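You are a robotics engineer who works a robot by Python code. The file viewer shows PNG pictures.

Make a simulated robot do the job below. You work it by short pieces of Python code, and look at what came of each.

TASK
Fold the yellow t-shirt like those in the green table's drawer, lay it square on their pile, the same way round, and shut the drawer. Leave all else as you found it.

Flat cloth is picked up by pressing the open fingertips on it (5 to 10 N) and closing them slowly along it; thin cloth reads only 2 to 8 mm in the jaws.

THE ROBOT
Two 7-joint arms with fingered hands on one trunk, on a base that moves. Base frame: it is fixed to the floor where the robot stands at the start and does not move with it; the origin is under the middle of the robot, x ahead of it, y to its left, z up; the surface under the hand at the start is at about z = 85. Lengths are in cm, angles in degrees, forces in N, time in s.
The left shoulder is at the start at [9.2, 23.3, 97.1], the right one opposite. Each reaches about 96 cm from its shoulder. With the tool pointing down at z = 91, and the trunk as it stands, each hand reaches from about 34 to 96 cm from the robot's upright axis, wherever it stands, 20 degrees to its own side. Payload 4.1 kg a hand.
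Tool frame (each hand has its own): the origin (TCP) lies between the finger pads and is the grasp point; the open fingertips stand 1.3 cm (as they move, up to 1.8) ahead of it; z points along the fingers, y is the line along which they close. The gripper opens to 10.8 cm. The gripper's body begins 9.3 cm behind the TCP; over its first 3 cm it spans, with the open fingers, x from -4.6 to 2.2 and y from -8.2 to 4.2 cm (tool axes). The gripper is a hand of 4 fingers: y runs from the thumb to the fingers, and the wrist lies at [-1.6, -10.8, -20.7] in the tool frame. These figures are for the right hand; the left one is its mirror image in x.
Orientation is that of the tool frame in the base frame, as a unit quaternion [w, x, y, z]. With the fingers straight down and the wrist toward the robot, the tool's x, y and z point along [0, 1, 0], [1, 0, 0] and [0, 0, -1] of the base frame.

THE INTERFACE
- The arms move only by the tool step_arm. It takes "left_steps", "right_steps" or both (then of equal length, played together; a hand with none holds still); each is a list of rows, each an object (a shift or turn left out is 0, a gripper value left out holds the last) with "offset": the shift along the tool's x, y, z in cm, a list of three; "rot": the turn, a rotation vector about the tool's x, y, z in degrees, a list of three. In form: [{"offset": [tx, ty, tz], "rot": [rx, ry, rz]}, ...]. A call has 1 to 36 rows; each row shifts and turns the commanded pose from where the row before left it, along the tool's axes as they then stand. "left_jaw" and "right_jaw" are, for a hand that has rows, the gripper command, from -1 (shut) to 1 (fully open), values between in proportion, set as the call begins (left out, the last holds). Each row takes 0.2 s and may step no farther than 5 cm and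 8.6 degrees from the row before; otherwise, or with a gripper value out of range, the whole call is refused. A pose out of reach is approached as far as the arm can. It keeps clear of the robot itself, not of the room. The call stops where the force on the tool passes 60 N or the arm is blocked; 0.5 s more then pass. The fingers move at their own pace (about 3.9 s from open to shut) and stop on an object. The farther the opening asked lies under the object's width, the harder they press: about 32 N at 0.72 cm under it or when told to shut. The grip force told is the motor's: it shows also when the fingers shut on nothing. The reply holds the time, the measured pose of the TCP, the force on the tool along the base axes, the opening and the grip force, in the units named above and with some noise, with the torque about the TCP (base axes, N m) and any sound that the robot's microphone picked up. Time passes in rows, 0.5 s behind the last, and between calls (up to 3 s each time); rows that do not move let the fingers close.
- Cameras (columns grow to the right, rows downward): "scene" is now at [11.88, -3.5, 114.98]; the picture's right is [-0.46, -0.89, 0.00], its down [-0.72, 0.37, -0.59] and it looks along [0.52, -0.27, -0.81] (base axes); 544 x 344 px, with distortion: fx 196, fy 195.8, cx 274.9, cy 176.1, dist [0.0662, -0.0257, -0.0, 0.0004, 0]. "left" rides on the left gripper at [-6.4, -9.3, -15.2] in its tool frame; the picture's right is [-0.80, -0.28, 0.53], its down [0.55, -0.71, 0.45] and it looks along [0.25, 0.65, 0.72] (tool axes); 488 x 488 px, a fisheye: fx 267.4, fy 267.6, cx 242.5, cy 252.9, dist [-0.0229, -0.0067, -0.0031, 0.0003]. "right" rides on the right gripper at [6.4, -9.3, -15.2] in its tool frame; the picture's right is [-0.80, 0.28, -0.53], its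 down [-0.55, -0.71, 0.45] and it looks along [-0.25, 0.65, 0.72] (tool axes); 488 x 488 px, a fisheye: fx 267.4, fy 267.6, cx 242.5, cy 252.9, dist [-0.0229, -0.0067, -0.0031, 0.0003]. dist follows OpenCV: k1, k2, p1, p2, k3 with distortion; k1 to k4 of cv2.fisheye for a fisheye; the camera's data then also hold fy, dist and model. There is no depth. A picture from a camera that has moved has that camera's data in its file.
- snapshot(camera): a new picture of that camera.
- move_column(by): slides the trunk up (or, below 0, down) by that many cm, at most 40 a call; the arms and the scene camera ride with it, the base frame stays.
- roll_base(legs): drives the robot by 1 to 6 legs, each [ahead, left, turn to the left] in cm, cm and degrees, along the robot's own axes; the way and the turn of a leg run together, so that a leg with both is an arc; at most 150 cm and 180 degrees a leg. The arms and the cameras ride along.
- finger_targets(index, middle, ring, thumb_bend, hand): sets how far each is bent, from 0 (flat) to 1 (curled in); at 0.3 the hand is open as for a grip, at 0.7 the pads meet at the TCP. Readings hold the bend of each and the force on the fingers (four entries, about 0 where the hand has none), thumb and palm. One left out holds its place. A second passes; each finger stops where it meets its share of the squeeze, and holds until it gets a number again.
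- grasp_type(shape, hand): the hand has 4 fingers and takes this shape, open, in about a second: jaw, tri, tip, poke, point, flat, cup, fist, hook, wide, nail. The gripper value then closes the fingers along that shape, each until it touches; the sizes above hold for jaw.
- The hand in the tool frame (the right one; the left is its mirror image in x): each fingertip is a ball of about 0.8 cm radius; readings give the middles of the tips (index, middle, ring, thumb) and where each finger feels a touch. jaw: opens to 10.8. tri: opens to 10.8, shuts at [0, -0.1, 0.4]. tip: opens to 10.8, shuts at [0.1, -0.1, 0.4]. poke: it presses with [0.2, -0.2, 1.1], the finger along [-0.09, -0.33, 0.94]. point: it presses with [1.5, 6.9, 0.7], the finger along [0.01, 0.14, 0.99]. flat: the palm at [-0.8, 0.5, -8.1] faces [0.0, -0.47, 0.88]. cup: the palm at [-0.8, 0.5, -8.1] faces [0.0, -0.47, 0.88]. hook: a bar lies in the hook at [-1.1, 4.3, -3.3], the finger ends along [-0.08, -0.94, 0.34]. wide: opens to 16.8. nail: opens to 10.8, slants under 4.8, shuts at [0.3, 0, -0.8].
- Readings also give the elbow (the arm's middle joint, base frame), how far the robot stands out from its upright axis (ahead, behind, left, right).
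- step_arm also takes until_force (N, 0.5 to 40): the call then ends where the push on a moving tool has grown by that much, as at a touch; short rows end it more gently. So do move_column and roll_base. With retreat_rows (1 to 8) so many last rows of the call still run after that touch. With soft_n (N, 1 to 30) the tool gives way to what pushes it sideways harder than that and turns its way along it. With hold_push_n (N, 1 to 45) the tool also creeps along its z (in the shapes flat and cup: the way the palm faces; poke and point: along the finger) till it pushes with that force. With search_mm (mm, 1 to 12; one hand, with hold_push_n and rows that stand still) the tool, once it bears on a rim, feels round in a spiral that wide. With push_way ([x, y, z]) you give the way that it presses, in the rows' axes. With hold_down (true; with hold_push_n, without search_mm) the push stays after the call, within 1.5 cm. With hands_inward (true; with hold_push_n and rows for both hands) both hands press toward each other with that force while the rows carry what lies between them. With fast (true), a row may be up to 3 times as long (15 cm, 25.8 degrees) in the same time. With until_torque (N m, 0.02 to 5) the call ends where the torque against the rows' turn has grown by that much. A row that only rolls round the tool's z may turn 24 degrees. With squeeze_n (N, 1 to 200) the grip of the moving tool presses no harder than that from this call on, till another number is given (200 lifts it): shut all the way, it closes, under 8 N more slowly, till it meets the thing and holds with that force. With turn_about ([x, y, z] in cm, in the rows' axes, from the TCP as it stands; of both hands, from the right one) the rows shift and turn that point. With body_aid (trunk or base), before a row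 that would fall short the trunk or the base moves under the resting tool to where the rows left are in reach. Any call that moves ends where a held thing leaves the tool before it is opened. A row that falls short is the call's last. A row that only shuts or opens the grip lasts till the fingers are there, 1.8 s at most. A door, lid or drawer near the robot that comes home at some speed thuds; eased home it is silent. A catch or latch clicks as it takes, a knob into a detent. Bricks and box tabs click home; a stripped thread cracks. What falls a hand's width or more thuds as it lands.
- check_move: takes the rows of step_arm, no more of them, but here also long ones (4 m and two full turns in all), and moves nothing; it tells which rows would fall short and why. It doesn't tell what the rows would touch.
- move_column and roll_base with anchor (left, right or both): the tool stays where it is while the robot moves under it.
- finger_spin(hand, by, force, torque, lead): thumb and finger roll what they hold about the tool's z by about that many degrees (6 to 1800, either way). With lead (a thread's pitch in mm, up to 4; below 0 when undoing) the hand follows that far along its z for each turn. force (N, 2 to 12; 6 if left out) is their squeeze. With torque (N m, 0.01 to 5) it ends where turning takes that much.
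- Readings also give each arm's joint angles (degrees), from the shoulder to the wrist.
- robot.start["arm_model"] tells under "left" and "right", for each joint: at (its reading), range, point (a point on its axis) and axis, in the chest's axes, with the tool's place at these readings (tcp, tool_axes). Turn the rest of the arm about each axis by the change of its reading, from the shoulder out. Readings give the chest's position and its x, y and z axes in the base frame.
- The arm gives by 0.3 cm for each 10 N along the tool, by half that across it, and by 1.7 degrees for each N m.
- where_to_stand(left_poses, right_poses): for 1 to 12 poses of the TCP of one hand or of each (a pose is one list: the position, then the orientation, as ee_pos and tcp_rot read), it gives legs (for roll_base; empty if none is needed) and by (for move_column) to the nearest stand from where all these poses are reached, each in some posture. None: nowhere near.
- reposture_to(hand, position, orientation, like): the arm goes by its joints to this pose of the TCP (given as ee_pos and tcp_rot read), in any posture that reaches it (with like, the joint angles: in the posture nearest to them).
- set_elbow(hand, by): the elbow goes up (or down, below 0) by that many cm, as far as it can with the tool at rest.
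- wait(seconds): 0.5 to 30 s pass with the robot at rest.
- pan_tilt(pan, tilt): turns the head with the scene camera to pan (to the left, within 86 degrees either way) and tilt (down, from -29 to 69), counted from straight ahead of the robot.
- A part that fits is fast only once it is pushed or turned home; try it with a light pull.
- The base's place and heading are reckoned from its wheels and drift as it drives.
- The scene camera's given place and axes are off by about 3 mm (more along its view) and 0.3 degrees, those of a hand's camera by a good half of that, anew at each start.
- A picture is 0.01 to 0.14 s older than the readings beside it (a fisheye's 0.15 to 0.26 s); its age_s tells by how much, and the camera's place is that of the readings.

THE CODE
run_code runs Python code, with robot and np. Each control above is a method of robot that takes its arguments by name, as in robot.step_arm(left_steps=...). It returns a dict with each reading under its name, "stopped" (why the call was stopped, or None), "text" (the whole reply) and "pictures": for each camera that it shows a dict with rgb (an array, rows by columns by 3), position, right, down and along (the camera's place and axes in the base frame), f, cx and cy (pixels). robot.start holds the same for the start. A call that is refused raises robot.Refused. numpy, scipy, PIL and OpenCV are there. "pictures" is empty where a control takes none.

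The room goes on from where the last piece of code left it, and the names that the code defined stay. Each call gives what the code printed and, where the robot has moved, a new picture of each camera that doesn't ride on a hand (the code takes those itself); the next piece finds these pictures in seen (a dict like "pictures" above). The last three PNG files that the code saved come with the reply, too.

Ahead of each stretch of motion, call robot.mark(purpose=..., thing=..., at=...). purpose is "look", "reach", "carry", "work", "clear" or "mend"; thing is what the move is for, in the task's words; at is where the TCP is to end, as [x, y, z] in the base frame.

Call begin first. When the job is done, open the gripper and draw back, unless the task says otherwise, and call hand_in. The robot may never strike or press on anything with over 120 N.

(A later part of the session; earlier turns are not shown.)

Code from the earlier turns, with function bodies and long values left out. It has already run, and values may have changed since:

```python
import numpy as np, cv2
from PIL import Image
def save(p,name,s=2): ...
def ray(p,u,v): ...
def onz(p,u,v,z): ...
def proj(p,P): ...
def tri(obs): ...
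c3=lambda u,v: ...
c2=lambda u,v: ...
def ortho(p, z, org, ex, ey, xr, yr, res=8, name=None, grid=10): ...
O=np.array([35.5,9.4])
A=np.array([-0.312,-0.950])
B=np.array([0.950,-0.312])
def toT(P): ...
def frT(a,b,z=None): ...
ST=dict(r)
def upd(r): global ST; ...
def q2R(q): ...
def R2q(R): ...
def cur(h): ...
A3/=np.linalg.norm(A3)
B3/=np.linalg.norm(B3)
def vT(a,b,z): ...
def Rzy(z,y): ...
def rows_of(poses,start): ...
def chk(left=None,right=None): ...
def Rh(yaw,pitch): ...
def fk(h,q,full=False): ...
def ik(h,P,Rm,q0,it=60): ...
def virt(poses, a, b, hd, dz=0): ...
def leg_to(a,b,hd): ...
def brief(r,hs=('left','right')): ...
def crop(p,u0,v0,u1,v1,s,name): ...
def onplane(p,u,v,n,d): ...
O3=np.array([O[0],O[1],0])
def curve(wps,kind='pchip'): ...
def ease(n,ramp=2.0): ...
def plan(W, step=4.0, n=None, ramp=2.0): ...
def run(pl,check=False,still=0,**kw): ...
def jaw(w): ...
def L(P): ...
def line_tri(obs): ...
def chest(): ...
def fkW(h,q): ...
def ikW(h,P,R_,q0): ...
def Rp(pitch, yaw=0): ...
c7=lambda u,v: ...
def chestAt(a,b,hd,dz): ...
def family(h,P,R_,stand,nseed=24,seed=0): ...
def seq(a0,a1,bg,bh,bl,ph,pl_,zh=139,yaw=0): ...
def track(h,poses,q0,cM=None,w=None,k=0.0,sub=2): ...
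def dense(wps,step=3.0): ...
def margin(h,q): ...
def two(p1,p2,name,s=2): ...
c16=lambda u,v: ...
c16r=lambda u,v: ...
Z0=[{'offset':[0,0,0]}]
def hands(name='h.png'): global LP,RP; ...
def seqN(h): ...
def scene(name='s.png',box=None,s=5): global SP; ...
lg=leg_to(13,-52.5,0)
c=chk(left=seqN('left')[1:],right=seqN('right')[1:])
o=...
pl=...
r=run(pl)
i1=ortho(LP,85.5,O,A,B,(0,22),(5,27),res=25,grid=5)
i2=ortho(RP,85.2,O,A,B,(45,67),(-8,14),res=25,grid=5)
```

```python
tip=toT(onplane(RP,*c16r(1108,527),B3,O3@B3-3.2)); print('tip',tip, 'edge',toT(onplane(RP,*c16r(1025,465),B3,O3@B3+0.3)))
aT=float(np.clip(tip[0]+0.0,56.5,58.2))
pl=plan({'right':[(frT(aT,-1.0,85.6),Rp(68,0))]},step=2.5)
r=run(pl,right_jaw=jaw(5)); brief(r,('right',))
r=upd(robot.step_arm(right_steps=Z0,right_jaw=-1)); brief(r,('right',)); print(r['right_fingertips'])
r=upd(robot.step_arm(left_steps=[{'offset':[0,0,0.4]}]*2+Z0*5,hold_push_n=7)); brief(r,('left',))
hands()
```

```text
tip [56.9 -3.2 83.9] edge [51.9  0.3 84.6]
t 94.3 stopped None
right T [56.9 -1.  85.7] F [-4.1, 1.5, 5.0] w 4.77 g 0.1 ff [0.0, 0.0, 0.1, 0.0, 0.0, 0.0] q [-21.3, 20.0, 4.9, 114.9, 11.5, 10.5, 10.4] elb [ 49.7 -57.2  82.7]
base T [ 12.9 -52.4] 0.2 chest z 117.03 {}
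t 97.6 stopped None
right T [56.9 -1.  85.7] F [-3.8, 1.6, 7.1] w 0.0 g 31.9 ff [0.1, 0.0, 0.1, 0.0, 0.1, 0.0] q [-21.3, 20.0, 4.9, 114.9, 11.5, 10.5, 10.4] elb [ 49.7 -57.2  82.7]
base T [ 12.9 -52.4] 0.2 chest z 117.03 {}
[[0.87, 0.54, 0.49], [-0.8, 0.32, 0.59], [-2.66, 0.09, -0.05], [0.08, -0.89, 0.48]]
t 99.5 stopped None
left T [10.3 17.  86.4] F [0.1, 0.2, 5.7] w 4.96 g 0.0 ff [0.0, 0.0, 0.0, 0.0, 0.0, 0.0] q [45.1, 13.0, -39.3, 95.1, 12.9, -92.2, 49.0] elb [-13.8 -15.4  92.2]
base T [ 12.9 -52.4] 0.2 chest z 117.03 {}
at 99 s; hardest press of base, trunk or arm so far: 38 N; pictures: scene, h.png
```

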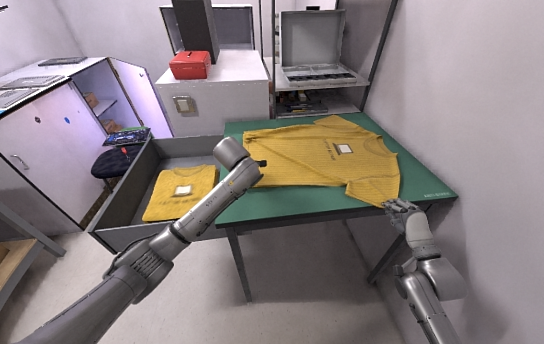

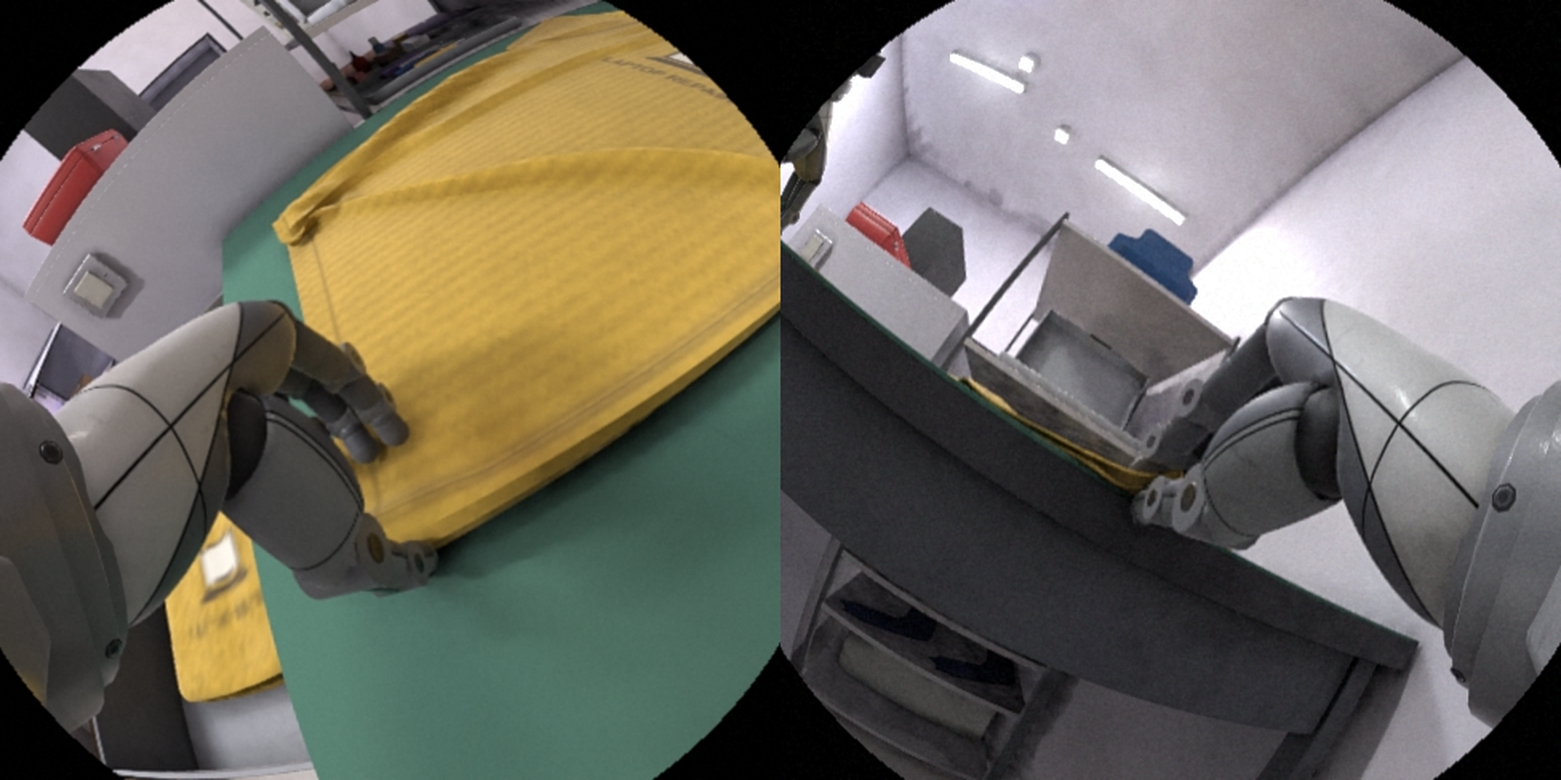

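```python
robot.mark(purpose='work',thing="yellow t-shirt",at=L(frT(10,17,95)))
r=upd(robot.step_arm(left_steps=Z0*2,hold_push_n=7,left_jaw=-1)); brief(r,('left',)); print(r['left_fingertips'])
if r['stopped'] is None:
    pl=plan({'left':[(frT(9.8,17.3,93.5),Rp(8,-3))],'right':[(frT(56.8,1.5,96),Rp(68,0))]},step=3)
    r=run(pl); brief(r)
hands(); scene(box=(170,100,430,260),s=5)
```

```text
t 103.0 stopped None
left T [10.2 17.  86.4] F [1.3, 0.1, 5.5] w 0.67 g 32.6 ff [0.0, 0.1, 0.0, 0.0, 0.1, 0.0] q [45.0, 13.0, -39.2, 95.0, 12.9, -92.1, 49.0] elb [-13.8 -15.5  92.2]
base T [ 12.9 -52.4] 0.2 chest z 117.03 {}
[[-0.81, 1.94, 0.34], [1.08, 1.48, 0.23], [2.74, 1.29, 0.02], [-0.36, 0.36, 0.07]]
t 104.9 stopped None
left T [ 9.9 17.3 93.4] F [-0.2, -1.0, -0.8] w 0.64 g 31.8 ff [0.0, 0.0, 0.0, 0.0, 0.0, 0.0] q [47.1, 14.2, -37.6, 102.2, 9.2, -95.3, 49.3] elb [-14.2 -14.4  93.5]
right T [56.7  1.5 95.9] F [-2.6, 1.2, 3.2] w 0.0 g 32.7 ff [0.0, 0.0, 0.0, 0.0, 0.0, 0.0] q [-15.5, 22.3, 9.6, 126.2, 10.6, -6.9, 15.3] elb [ 51.7 -53.2  82.4]
base T [ 12.9 -52.4] 0.2 chest z 117.03 {}
at 106 s; hardest press of base, trunk or arm so far: 38 N; pictures: scene, h.png, s.png
```

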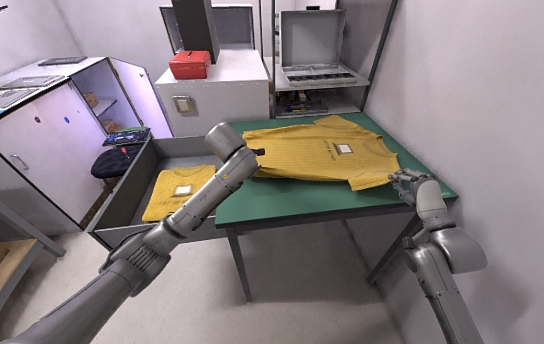

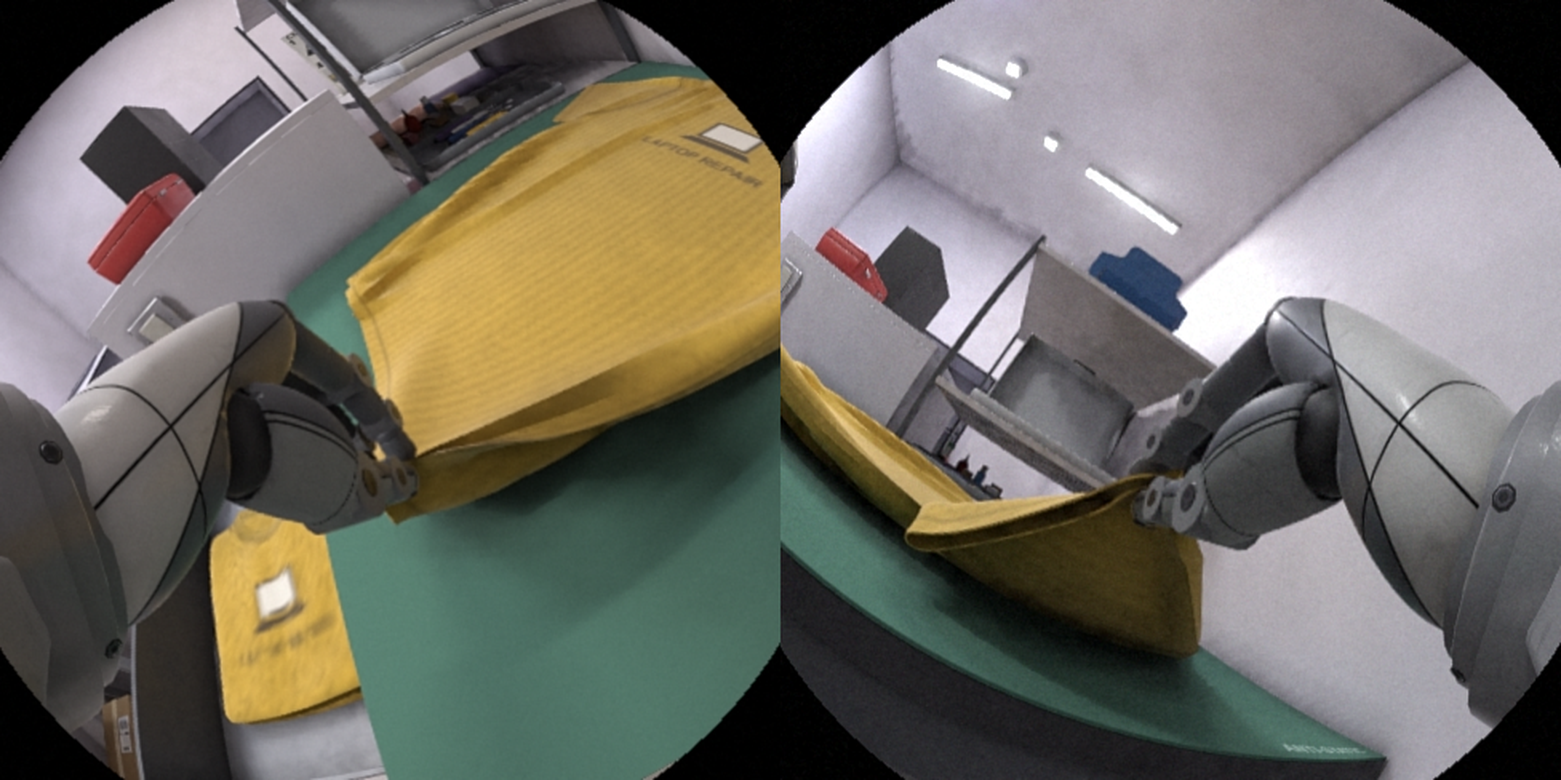

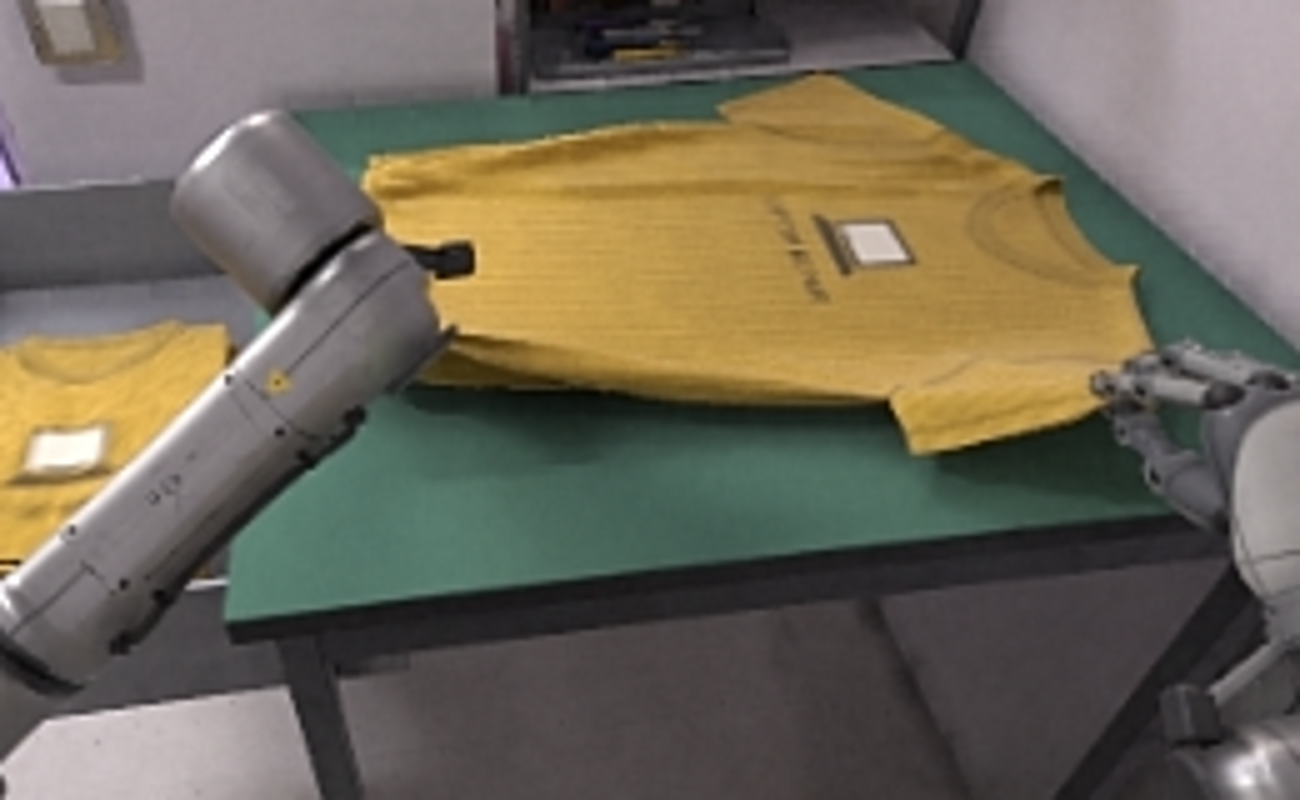

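```python
def liftW(pl_,pr_,bt=-3.5):
    return {'left':[(frT(7.5,18,108),Rp(25,0)),(frT(3.5,11,129),Rp(pl_*0.75,0)),(frT(0.5,bt,147.7),Rp(pl_,0))],
            'right':[(frT(55.8,12,118),Rp(70,0)),(frT(52.3,10.5,141.3),Rp((70+pr_)/2,0)),(frT(49.3,bt,160),Rp(pr_,0))]}
for pl_,pr_ in [(55,70),(65,75),(75,80)]:
    W=liftW(pl_,pr_); pl=plan(W,step=3.6); print(pl_,pr_,len(pl['left']),run(pl,check=True).split('\n')[0][:200])
    for h in W:
        o=track(h,pl[h],ST[h+'_joint angles'],k=0.1); print('  ',h,max(int(y[0][3]) for y in o),min(int(y[0][5]) for y in o),o[-1][0].round(0),toT(o[-1][2][3]))
print([round(float(np.linalg.norm(a[0]-b[0])),1) for a,b in zip(pl['left'],pl['right'])])
```

```text
55 70 23 every row is in reach
   left 138 -114 [ 105.   58.  -39.  138.   44. -114.   78.] [-29.7 -14.8 136.2]
   right 128 -79 [ 77.  81.  -2. 124.  47. -80.  49.] [ 69.4 -26.2 128.1]
65 75 23 every row is in reach
   left 140 -114 [  95.   47.  -32.  141.   21. -114.   65.] [-25.3  -9.7 130. ]
   right 127 -77 [ 73.  78.   1. 126.  41. -77.  49.] [ 69.2 -24.9 126.1]
75 80 23 every row is in reach
   left 140 -114 [  86.   30.  -25.  140.   -6. -114.   41.] [-17.1  -5.6 121.3]
   right 127 -74 [ 69.  75.   4. 127.  34. -75.  48.] [ 68.8 -23.4 123.9]
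[49.5, 49.3, 49.0, 48.9, 48.8, 48.9, 49.2, 49.6, 50.1, 50.4, 50.5, 50.5, 50.5, 50.4, 50.3, 50.3, 50.3, 50.3, 50.4, 50.4, 50.4, 50.3, 50.3]
at 106 s; hardest press of base, trunk or arm so far: 38 N; pictures: scene
```

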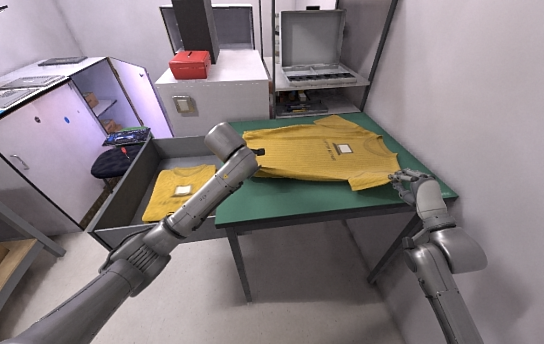

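```python
W=liftW(68,75,-2.0); pl=plan(W,step=3.3); t_=run(pl,check=True).split('\n')[0]; print(t_)
robot.mark(purpose='work',thing="yellow t-shirt",at=L(W['left'][-1][0]))
if t_.startswith('every'):
    r=run(pl); brief(r); print(r['stands out'])
hands(); scene()
```

```text
every row is in reach
t 111.8 stopped None
left T [  0.6  -2.2 147.6] F [-0.8, -1.4, 1.3] w 0.64 g 32.1 ff [0.0, 0.0, 0.0, 0.0, 0.0, 0.0] q [93.3, 46.4, -33.6, 140.3, 15.2, -116.0, 63.1] elb [-25.4  -9.4 128.7]
right T [ 49.1  -2.2 160. ] F [-2.8, 0.6, 3.4] w 0.0 g 32.2 ff [0.0, 0.1, 0.0, 0.0, 0.0, 0.0] q [76.8, 67.0, 4.5, 124.6, 36.6, -85.5, 39.8] elb [ 65.1 -18.7 124.9]
base T [ 12.9 -52.4] 0.2 chest z 116.97 {}
[52.0, 29.0, 46.0, 61.0]
at 115 s; hardest press of base, trunk or arm so far: 38 N; pictures: scene, h.png, s.png
```

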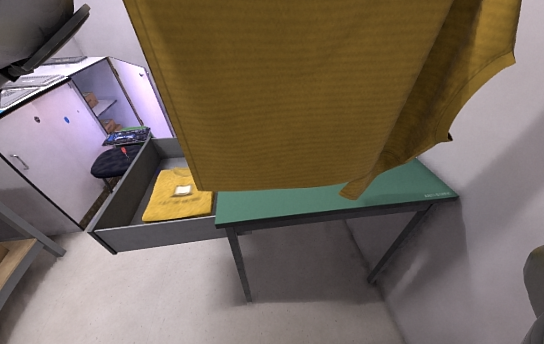

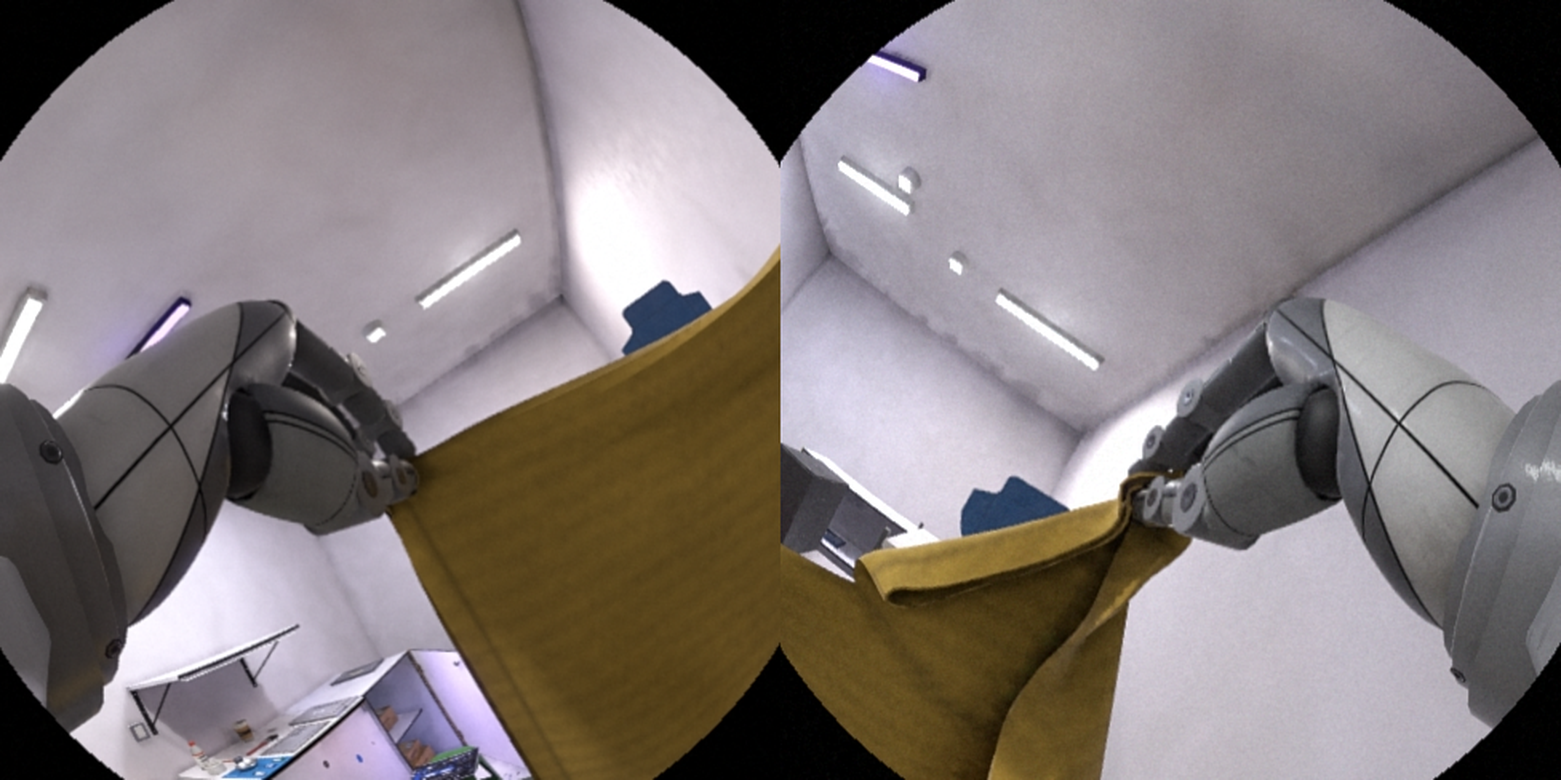

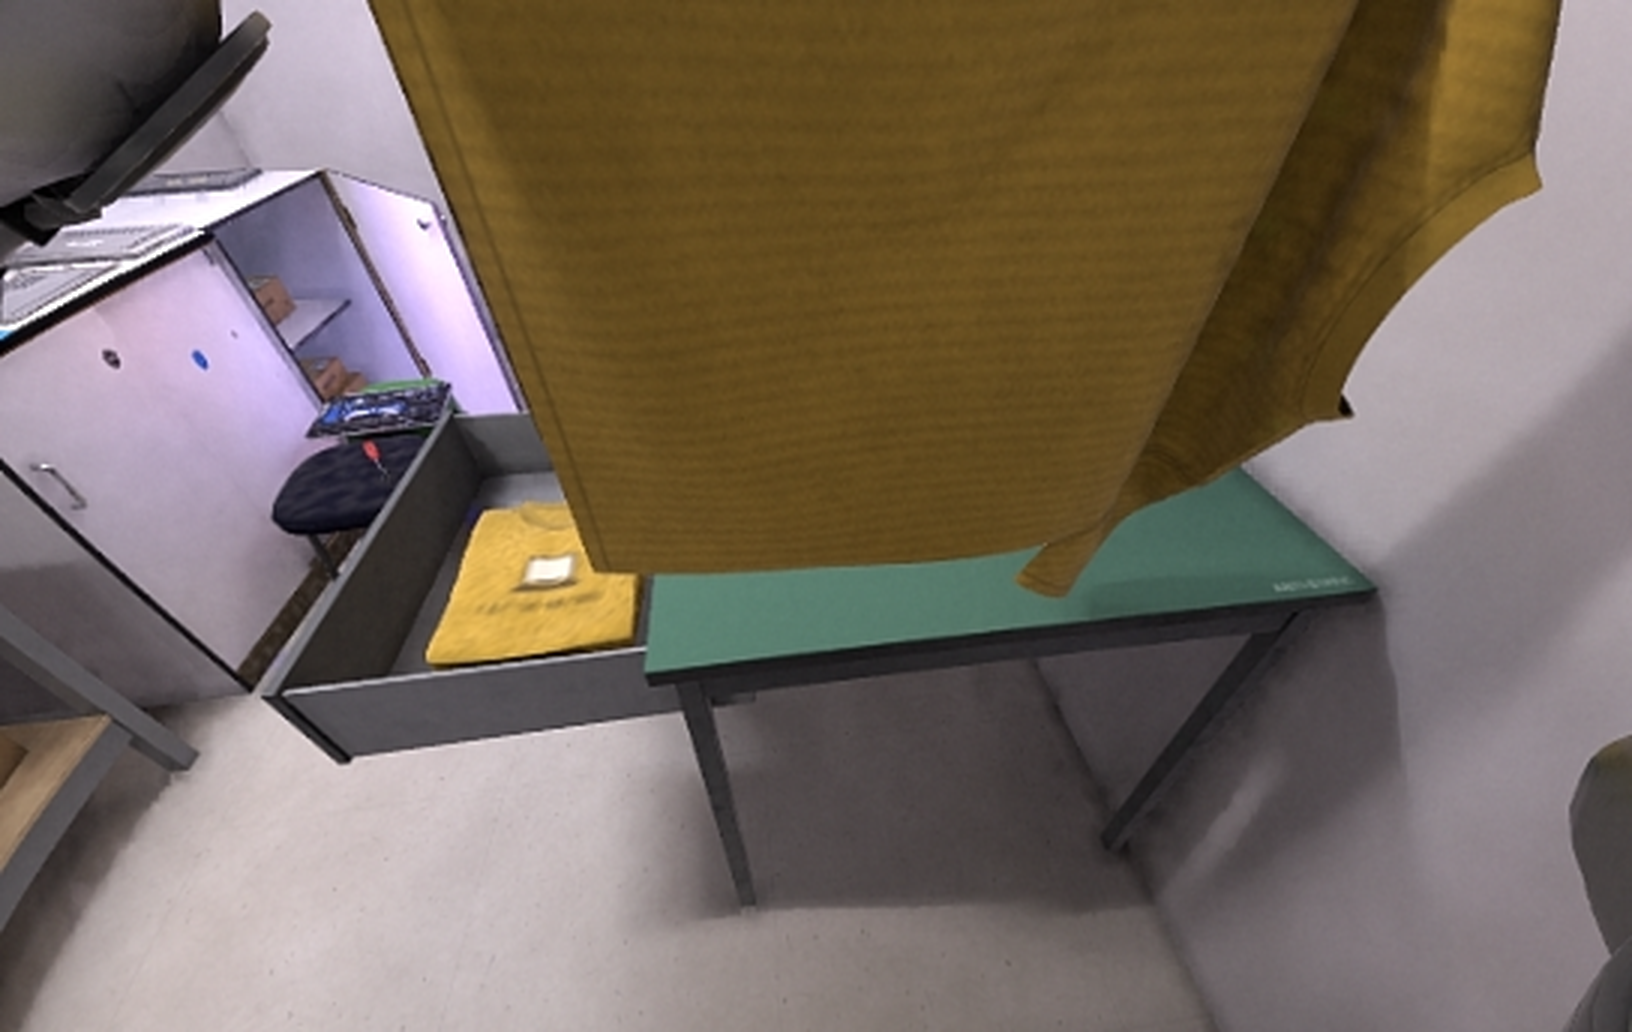

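```python
crop(SP,300,0,544,230,5,'a.png')
for n,uv in dict(hemlow=(597,571),hemtop=(372,0),pit=(1045,546),sl1=(1017,579),sl2=(1060,596),sh=(1125,520),col2=(1350,413),col1=(1541,186),pleat=(1357,0)).items():
    print(n,[toT(onplane(SP,*c3(*uv),B3,O3@B3+b_)).tolist() for b_ in (-8,-1,6)])
ortho(RP,85.2,O,A,B,(0,85),(-10,40),res=8,grid=10); save(RP,'b.png',2)
```

```text
hemlow [[2.2, -8.0, 108.5], [-0.5, -1.0, 101.7], [-3.2, 6.0, 94.8]]
hemtop [[2.1, -8.0, 138.0], [-0.6, -1.0, 137.8], [-3.4, 6.0, 137.7]]
pit [[35.7, -8.0, 106.5], [40.6, -1.0, 99.2], [45.5, 6.0, 91.9]]
sl1 [[34.3, -8.0, 103.0], [38.9, -1.0, 94.8], [43.4, 6.0, 86.7]]
sl2 [[38.7, -8.0, 100.2], [44.3, -1.0, 91.4], [49.8, 6.0, 82.7]]
sh [[41.5, -8.0, 108.5], [47.7, -1.0, 101.7], [53.9, 6.0, 94.8]]
col2 [[54.4, -8.0, 116.7], [63.6, -1.0, 111.7], [72.7, 6.0, 106.6]]
col1 [[56.8, -8.0, 130.3], [66.5, -1.0, 128.4], [76.2, 6.0, 126.5]]
pleat [[41.1, -8.0, 137.8], [47.2, -1.0, 137.6], [53.3, 6.0, 137.4]]
at 115 s; hardest press of base, trunk or arm so far: 38 N; pictures: a.png, b.png
```

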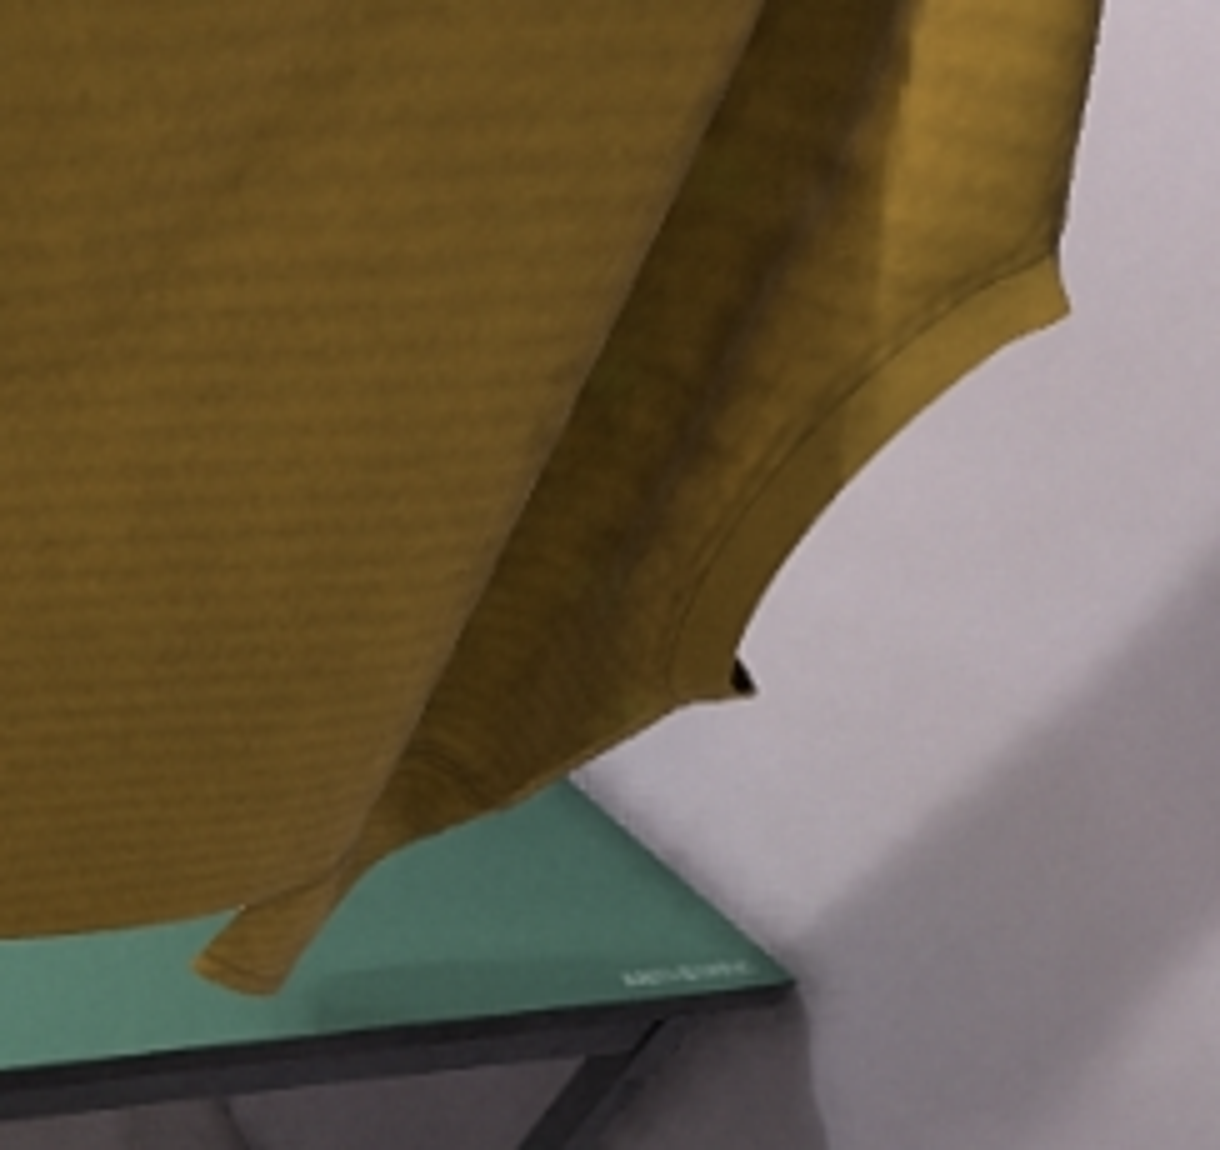

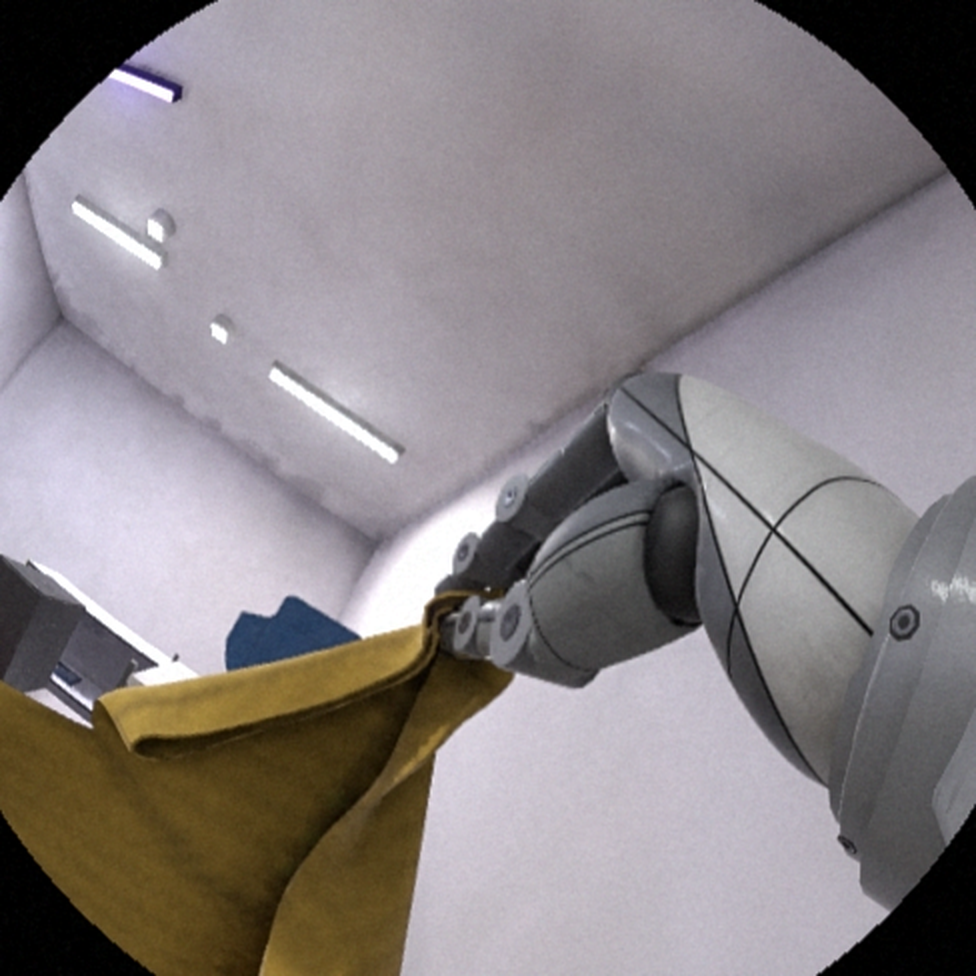

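```python
HOLD={'left':np.array([3,23.]),'right':np.array([52,35.5])}
def layP(h,c,phi,a0=-3,bc=36,dz=0):
    # c: how far the touch-down line has got (cloth tau at s=53); phi: its yaw
    n=np.array([-np.sin(np.radians(phi)),np.cos(np.radians(phi))]); p_=HOLD[h]; d=n@(p_-np.array([53,c]))
    q=np.array([a0,bc])+p_-d*n
    return frT(q[0],q[1],85.8+d+dz)
W={'left':[(layP('left',-38,11,dz=2),Rp(70,0))],'right':[(layP('right',-38,11,dz=2),Rp(75,8))]}
print([toT(W[h][0][0]) for h in W])
pl=plan(W,step=2.2); t_=run(pl,check=True).split('\n')[0]; print(t_)
if t_.startswith('every'):
    robot.mark(purpose='work',thing="yellow t-shirt",at=L(W['left'][-1][0]))
    r=run(pl); brief(r); print(r['stands out'])
    scene()
```

```text
[array([ 13.2,  -9.1, 157.2]), array([ 62.8,   0.5, 160.1])]
every row is in reach
t 118.0 stopped None
left T [ 13.3  -9.2 157.2] F [-0.6, -1.2, 1.3] w 0.64 g 32.3 ff [0.1, 0.0, 0.1, 0.1, 0.0, 0.0] q [132.4, 48.8, -60.6, 127.9, 38.7, -113.2, 88.9] elb [-19.8 -19.9 148.7]
right T [ 62.9   0.6 160.2] F [-2.9, 2.8, 3.7] w 0.0 g 32.5 ff [0.1, 0.0, 0.1, 0.0, 0.0, 0.1] q [66.5, 68.4, 23.9, 106.4, 56.0, -71.7, 17.1] elb [ 67.6 -21.3 121.1]
base T [ 12.9 -52.4] 0.2 chest z 116.97 {}
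[55.0, 29.0, 40.0, 63.0]
at 119 s; hardest press of base, trunk or arm so far: 38 N; pictures: scene, s.png
```

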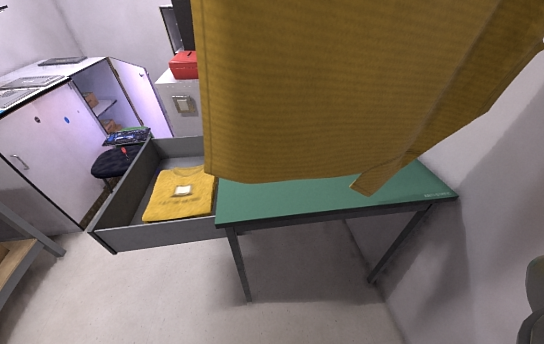

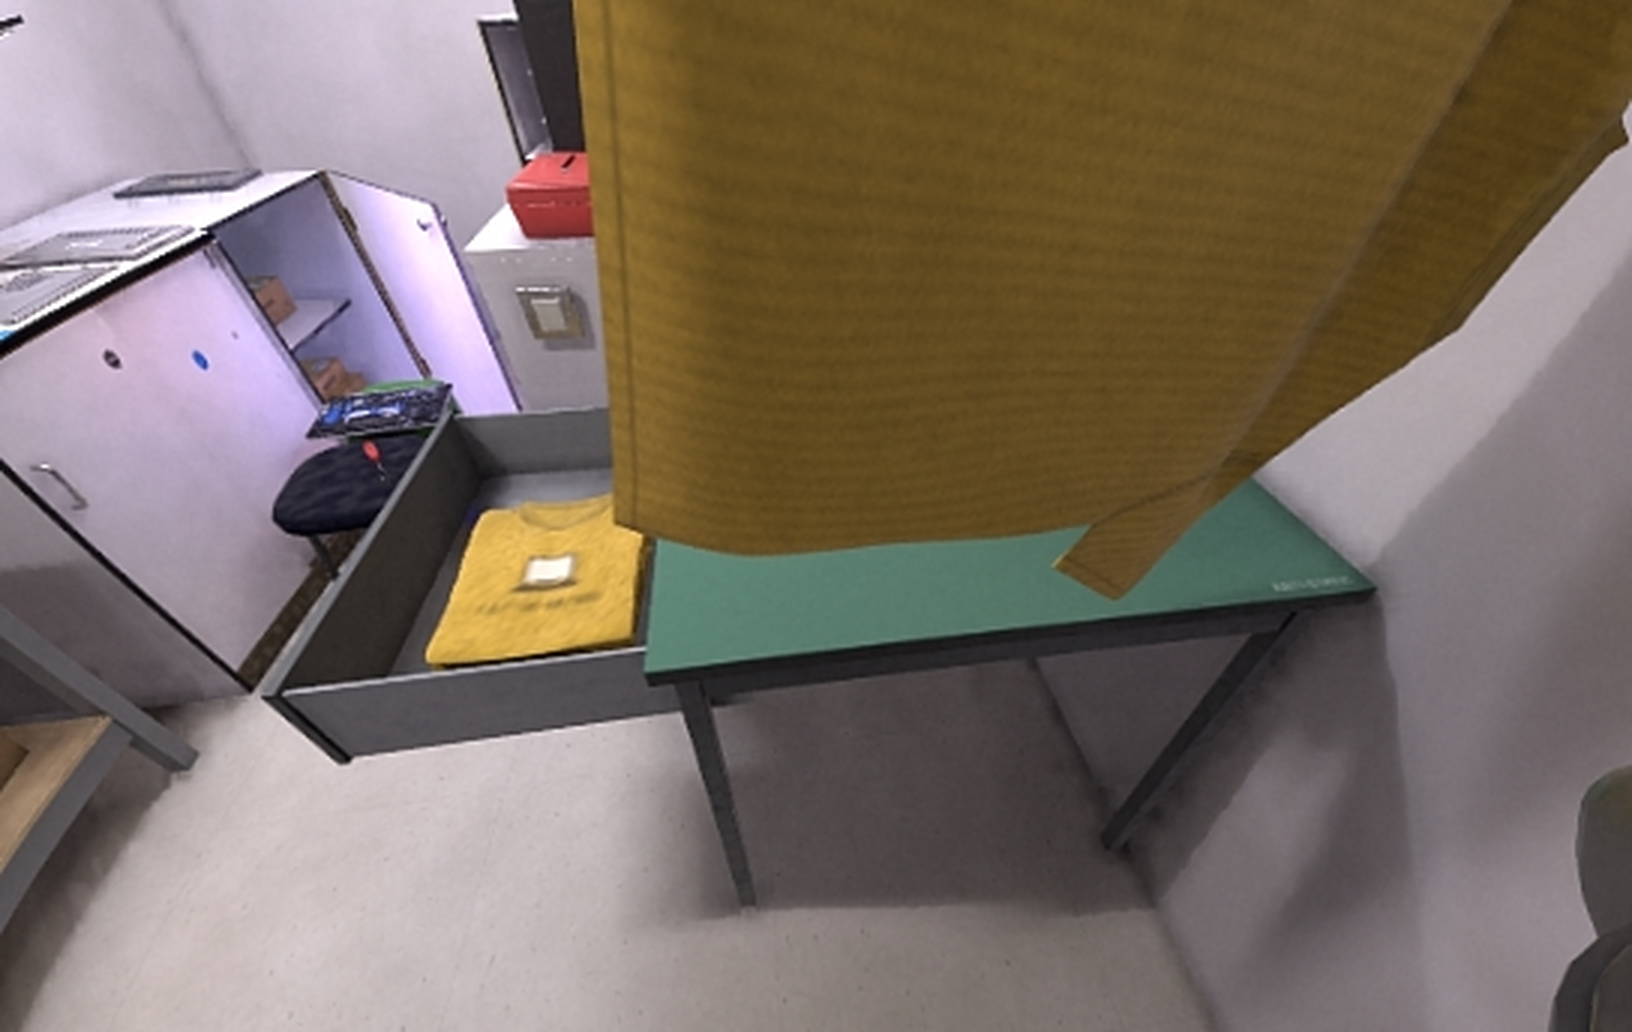

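```python
crop(SP,330,20,544,220,5,'a.png')
for n,uv in dict(hemlow=(616,522),hemb=(760,555),pit=(1090,525),sl1=(1052,566),sl2=(1115,598),sh=(1255,478),col2=(1460,328),col1=(1628,143)).items():
    print(n,[toT(onplane(SP,*c3(*uv),B3,O3@B3+b_)).tolist() for b_ in (-8,-3,2,7)])
hands()
```

```text
hemlow [[4.6, -8.0, 112.8], [3.0, -3.0, 108.6], [1.4, 2.0, 104.5], [-0.1, 7.0, 100.3]]
hemb [[13.7, -8.0, 108.5], [13.6, -3.0, 103.6], [13.5, 2.0, 98.7], [13.4, 7.0, 93.8]]
pit [[38.9, -8.0, 108.3], [42.9, -3.0, 103.4], [46.9, 2.0, 98.5], [50.9, 7.0, 93.5]]
sl1 [[37.1, -8.0, 104.1], [40.8, -3.0, 98.5], [44.4, 2.0, 92.9], [48.1, 7.0, 87.2]]
sl2 [[44.1, -8.0, 99.1], [48.9, -3.0, 92.7], [53.7, 2.0, 86.3], [58.5, 7.0, 79.8]]
sh [[50.5, -8.0, 111.5], [56.3, -3.0, 107.1], [62.2, 2.0, 102.7], [68.0, 7.0, 98.3]]
col2 [[58.3, -8.0, 122.3], [65.4, -3.0, 119.7], [72.5, 2.0, 117.0], [79.6, 7.0, 114.4]]
col1 [[61.0, -8.0, 132.5], [68.5, -3.0, 131.5], [76.1, 2.0, 130.4], [83.7, 7.0, 129.4]]
at 121 s; hardest press of base, trunk or arm so far: 38 N; pictures: a.png, h.png
```

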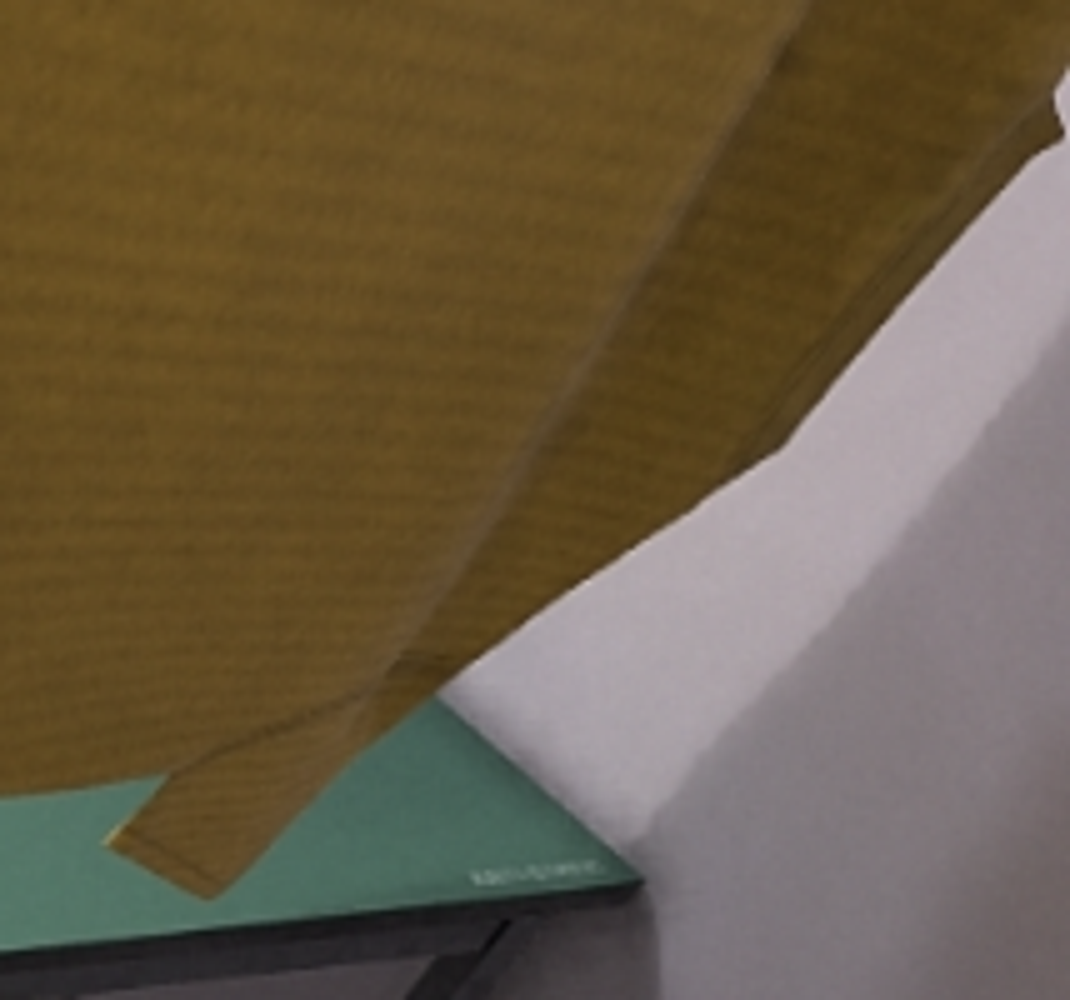

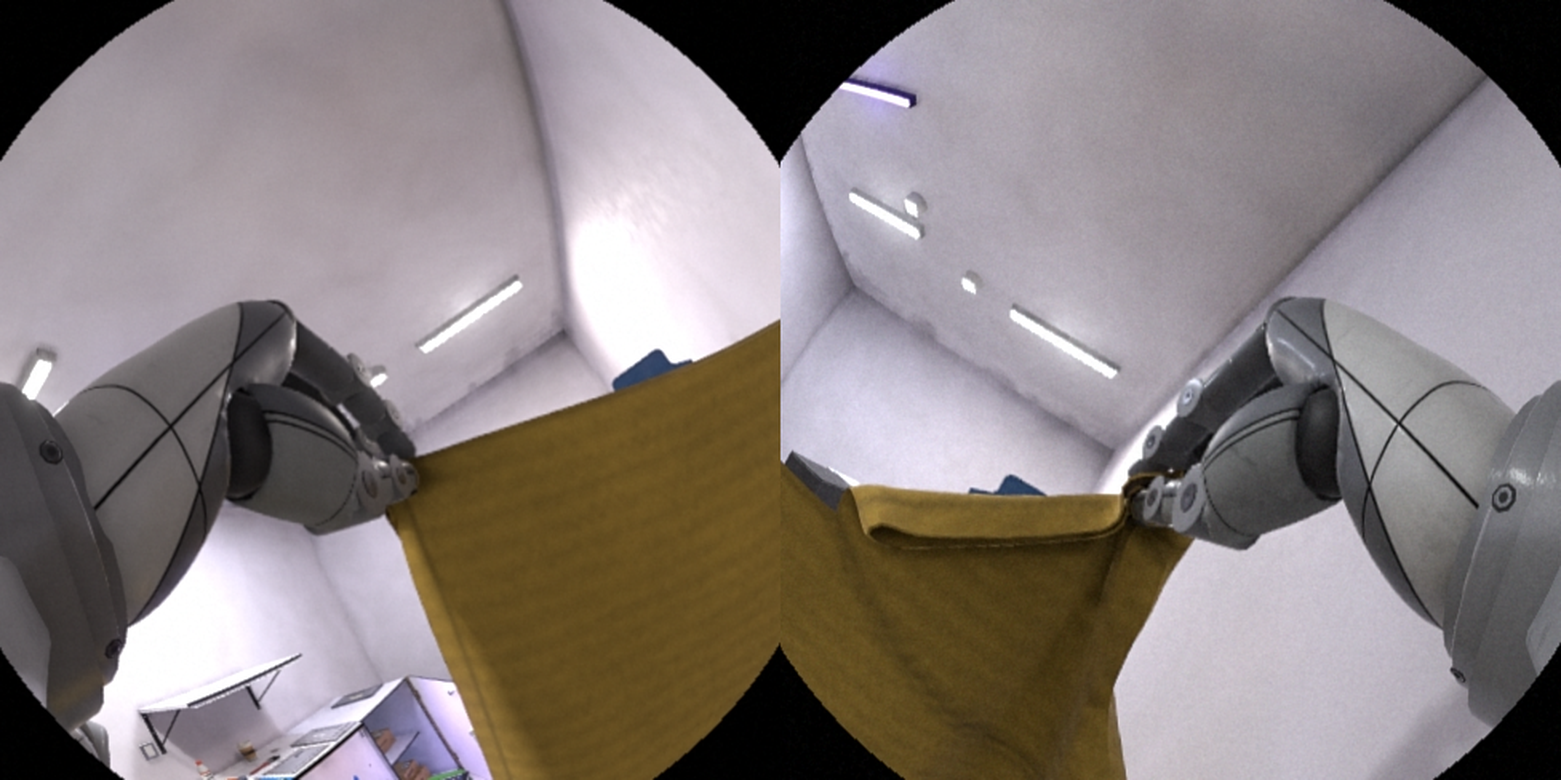

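```python
bc=33
W={'left':[(frT(12.8,-9.2,157),Rp(70,0)),(frT(12.8,-9.0,151),Rp(70,0)),(layP('left',-30,11,bc=bc),Rp(70,0)),(layP('left',-12,11,bc=bc),Rp(66,0))],
   'right':[(frT(62.9,-8,160),Rp(75,3)),(frT(62.9,-8,154),Rp(75,3)),(layP('right',-30,11,bc=bc),Rp(75,8)),(layP('right',-12,11,bc=bc),Rp(72,8))]}
print([[toT(w[0]).tolist() for w in W[h]] for h in W])
pl=plan(W,step=1.8); t_=run(pl,check=True).split('\n')[0]; print(len(pl['left']),t_)
if t_.startswith('every') and len(pl['left'])<=36:
    robot.mark(purpose='work',thing="yellow t-shirt",at=L(W['left'][-1][0]))
    r=run(pl); brief(r); print(r['stands out'])
    scene()
```

```text
[[[12.8, -9.2, 157.0], [12.8, -9.0, 151.0], [11.7, -4.4, 147.4], [8.4, 12.9, 129.7]], [[62.9, -8.0, 160.0], [62.9, -8.0, 154.0], [61.3, 5.2, 150.3], [57.9, 22.5, 132.6]]]
Traceback (most recent call last):
  File "code51", line 6, in <module>
    pl=plan(W,step=1.8); t_=run(pl,check=True).split('\n')[0]; print(len(pl['left']),t_)
                            ~~~^^^^^^^^^^^^^^^
  File "code10", line 27, in run
    return robot.check_move(**k)['text']
           ~~~~~~~~~~~~~~~~^^^^^
Refused: the rows must be a list of 1 to 36 entries
at 121 s; hardest press of base, trunk or arm so far: 38 N; pictures: none, as the robot has not moved
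```

```python
pl=plan(W,n=34); t_=run(pl,check=True).split('\n')[0]; print(len(pl['left']),t_)
if t_.startswith('every') and len(pl['left'])<=36:
    robot.mark(purpose='work',thing="yellow t-shirt",at=L(W['left'][-1][0]))
    r=run(pl); brief(r); print(r['stands out'])
    scene()
```

```text
34 every row is in reach
t 129.0 stopped None
left T [  8.4  13.  129.8] F [-2.0, -0.6, 2.1] w 0.64 g 31.5 ff [0.0, 0.0, 0.0, 0.0, 0.0, 0.1] q [112.5, 53.4, -102.5, 128.6, 2.9, -95.3, 117.2] elb [-25.9 -13.1 137.2]
right T [ 57.9  22.6 132.6] F [-3.8, 1.6, 5.1] w 0.0 g 32.4 ff [0.0, 0.0, 0.0, 0.0, 0.0, 0.1] q [45.0, 36.4, 20.0, 105.9, 38.9, -48.1, -0.5] elb [ 56.5 -16.5  99.5]
base T [ 12.9 -52.4] 0.2 chest z 117.02 {}
[77.0, 29.0, 46.0, 54.0]
at 129 s; hardest press of base, trunk or arm so far: 38 N; pictures: scene, s.png
```

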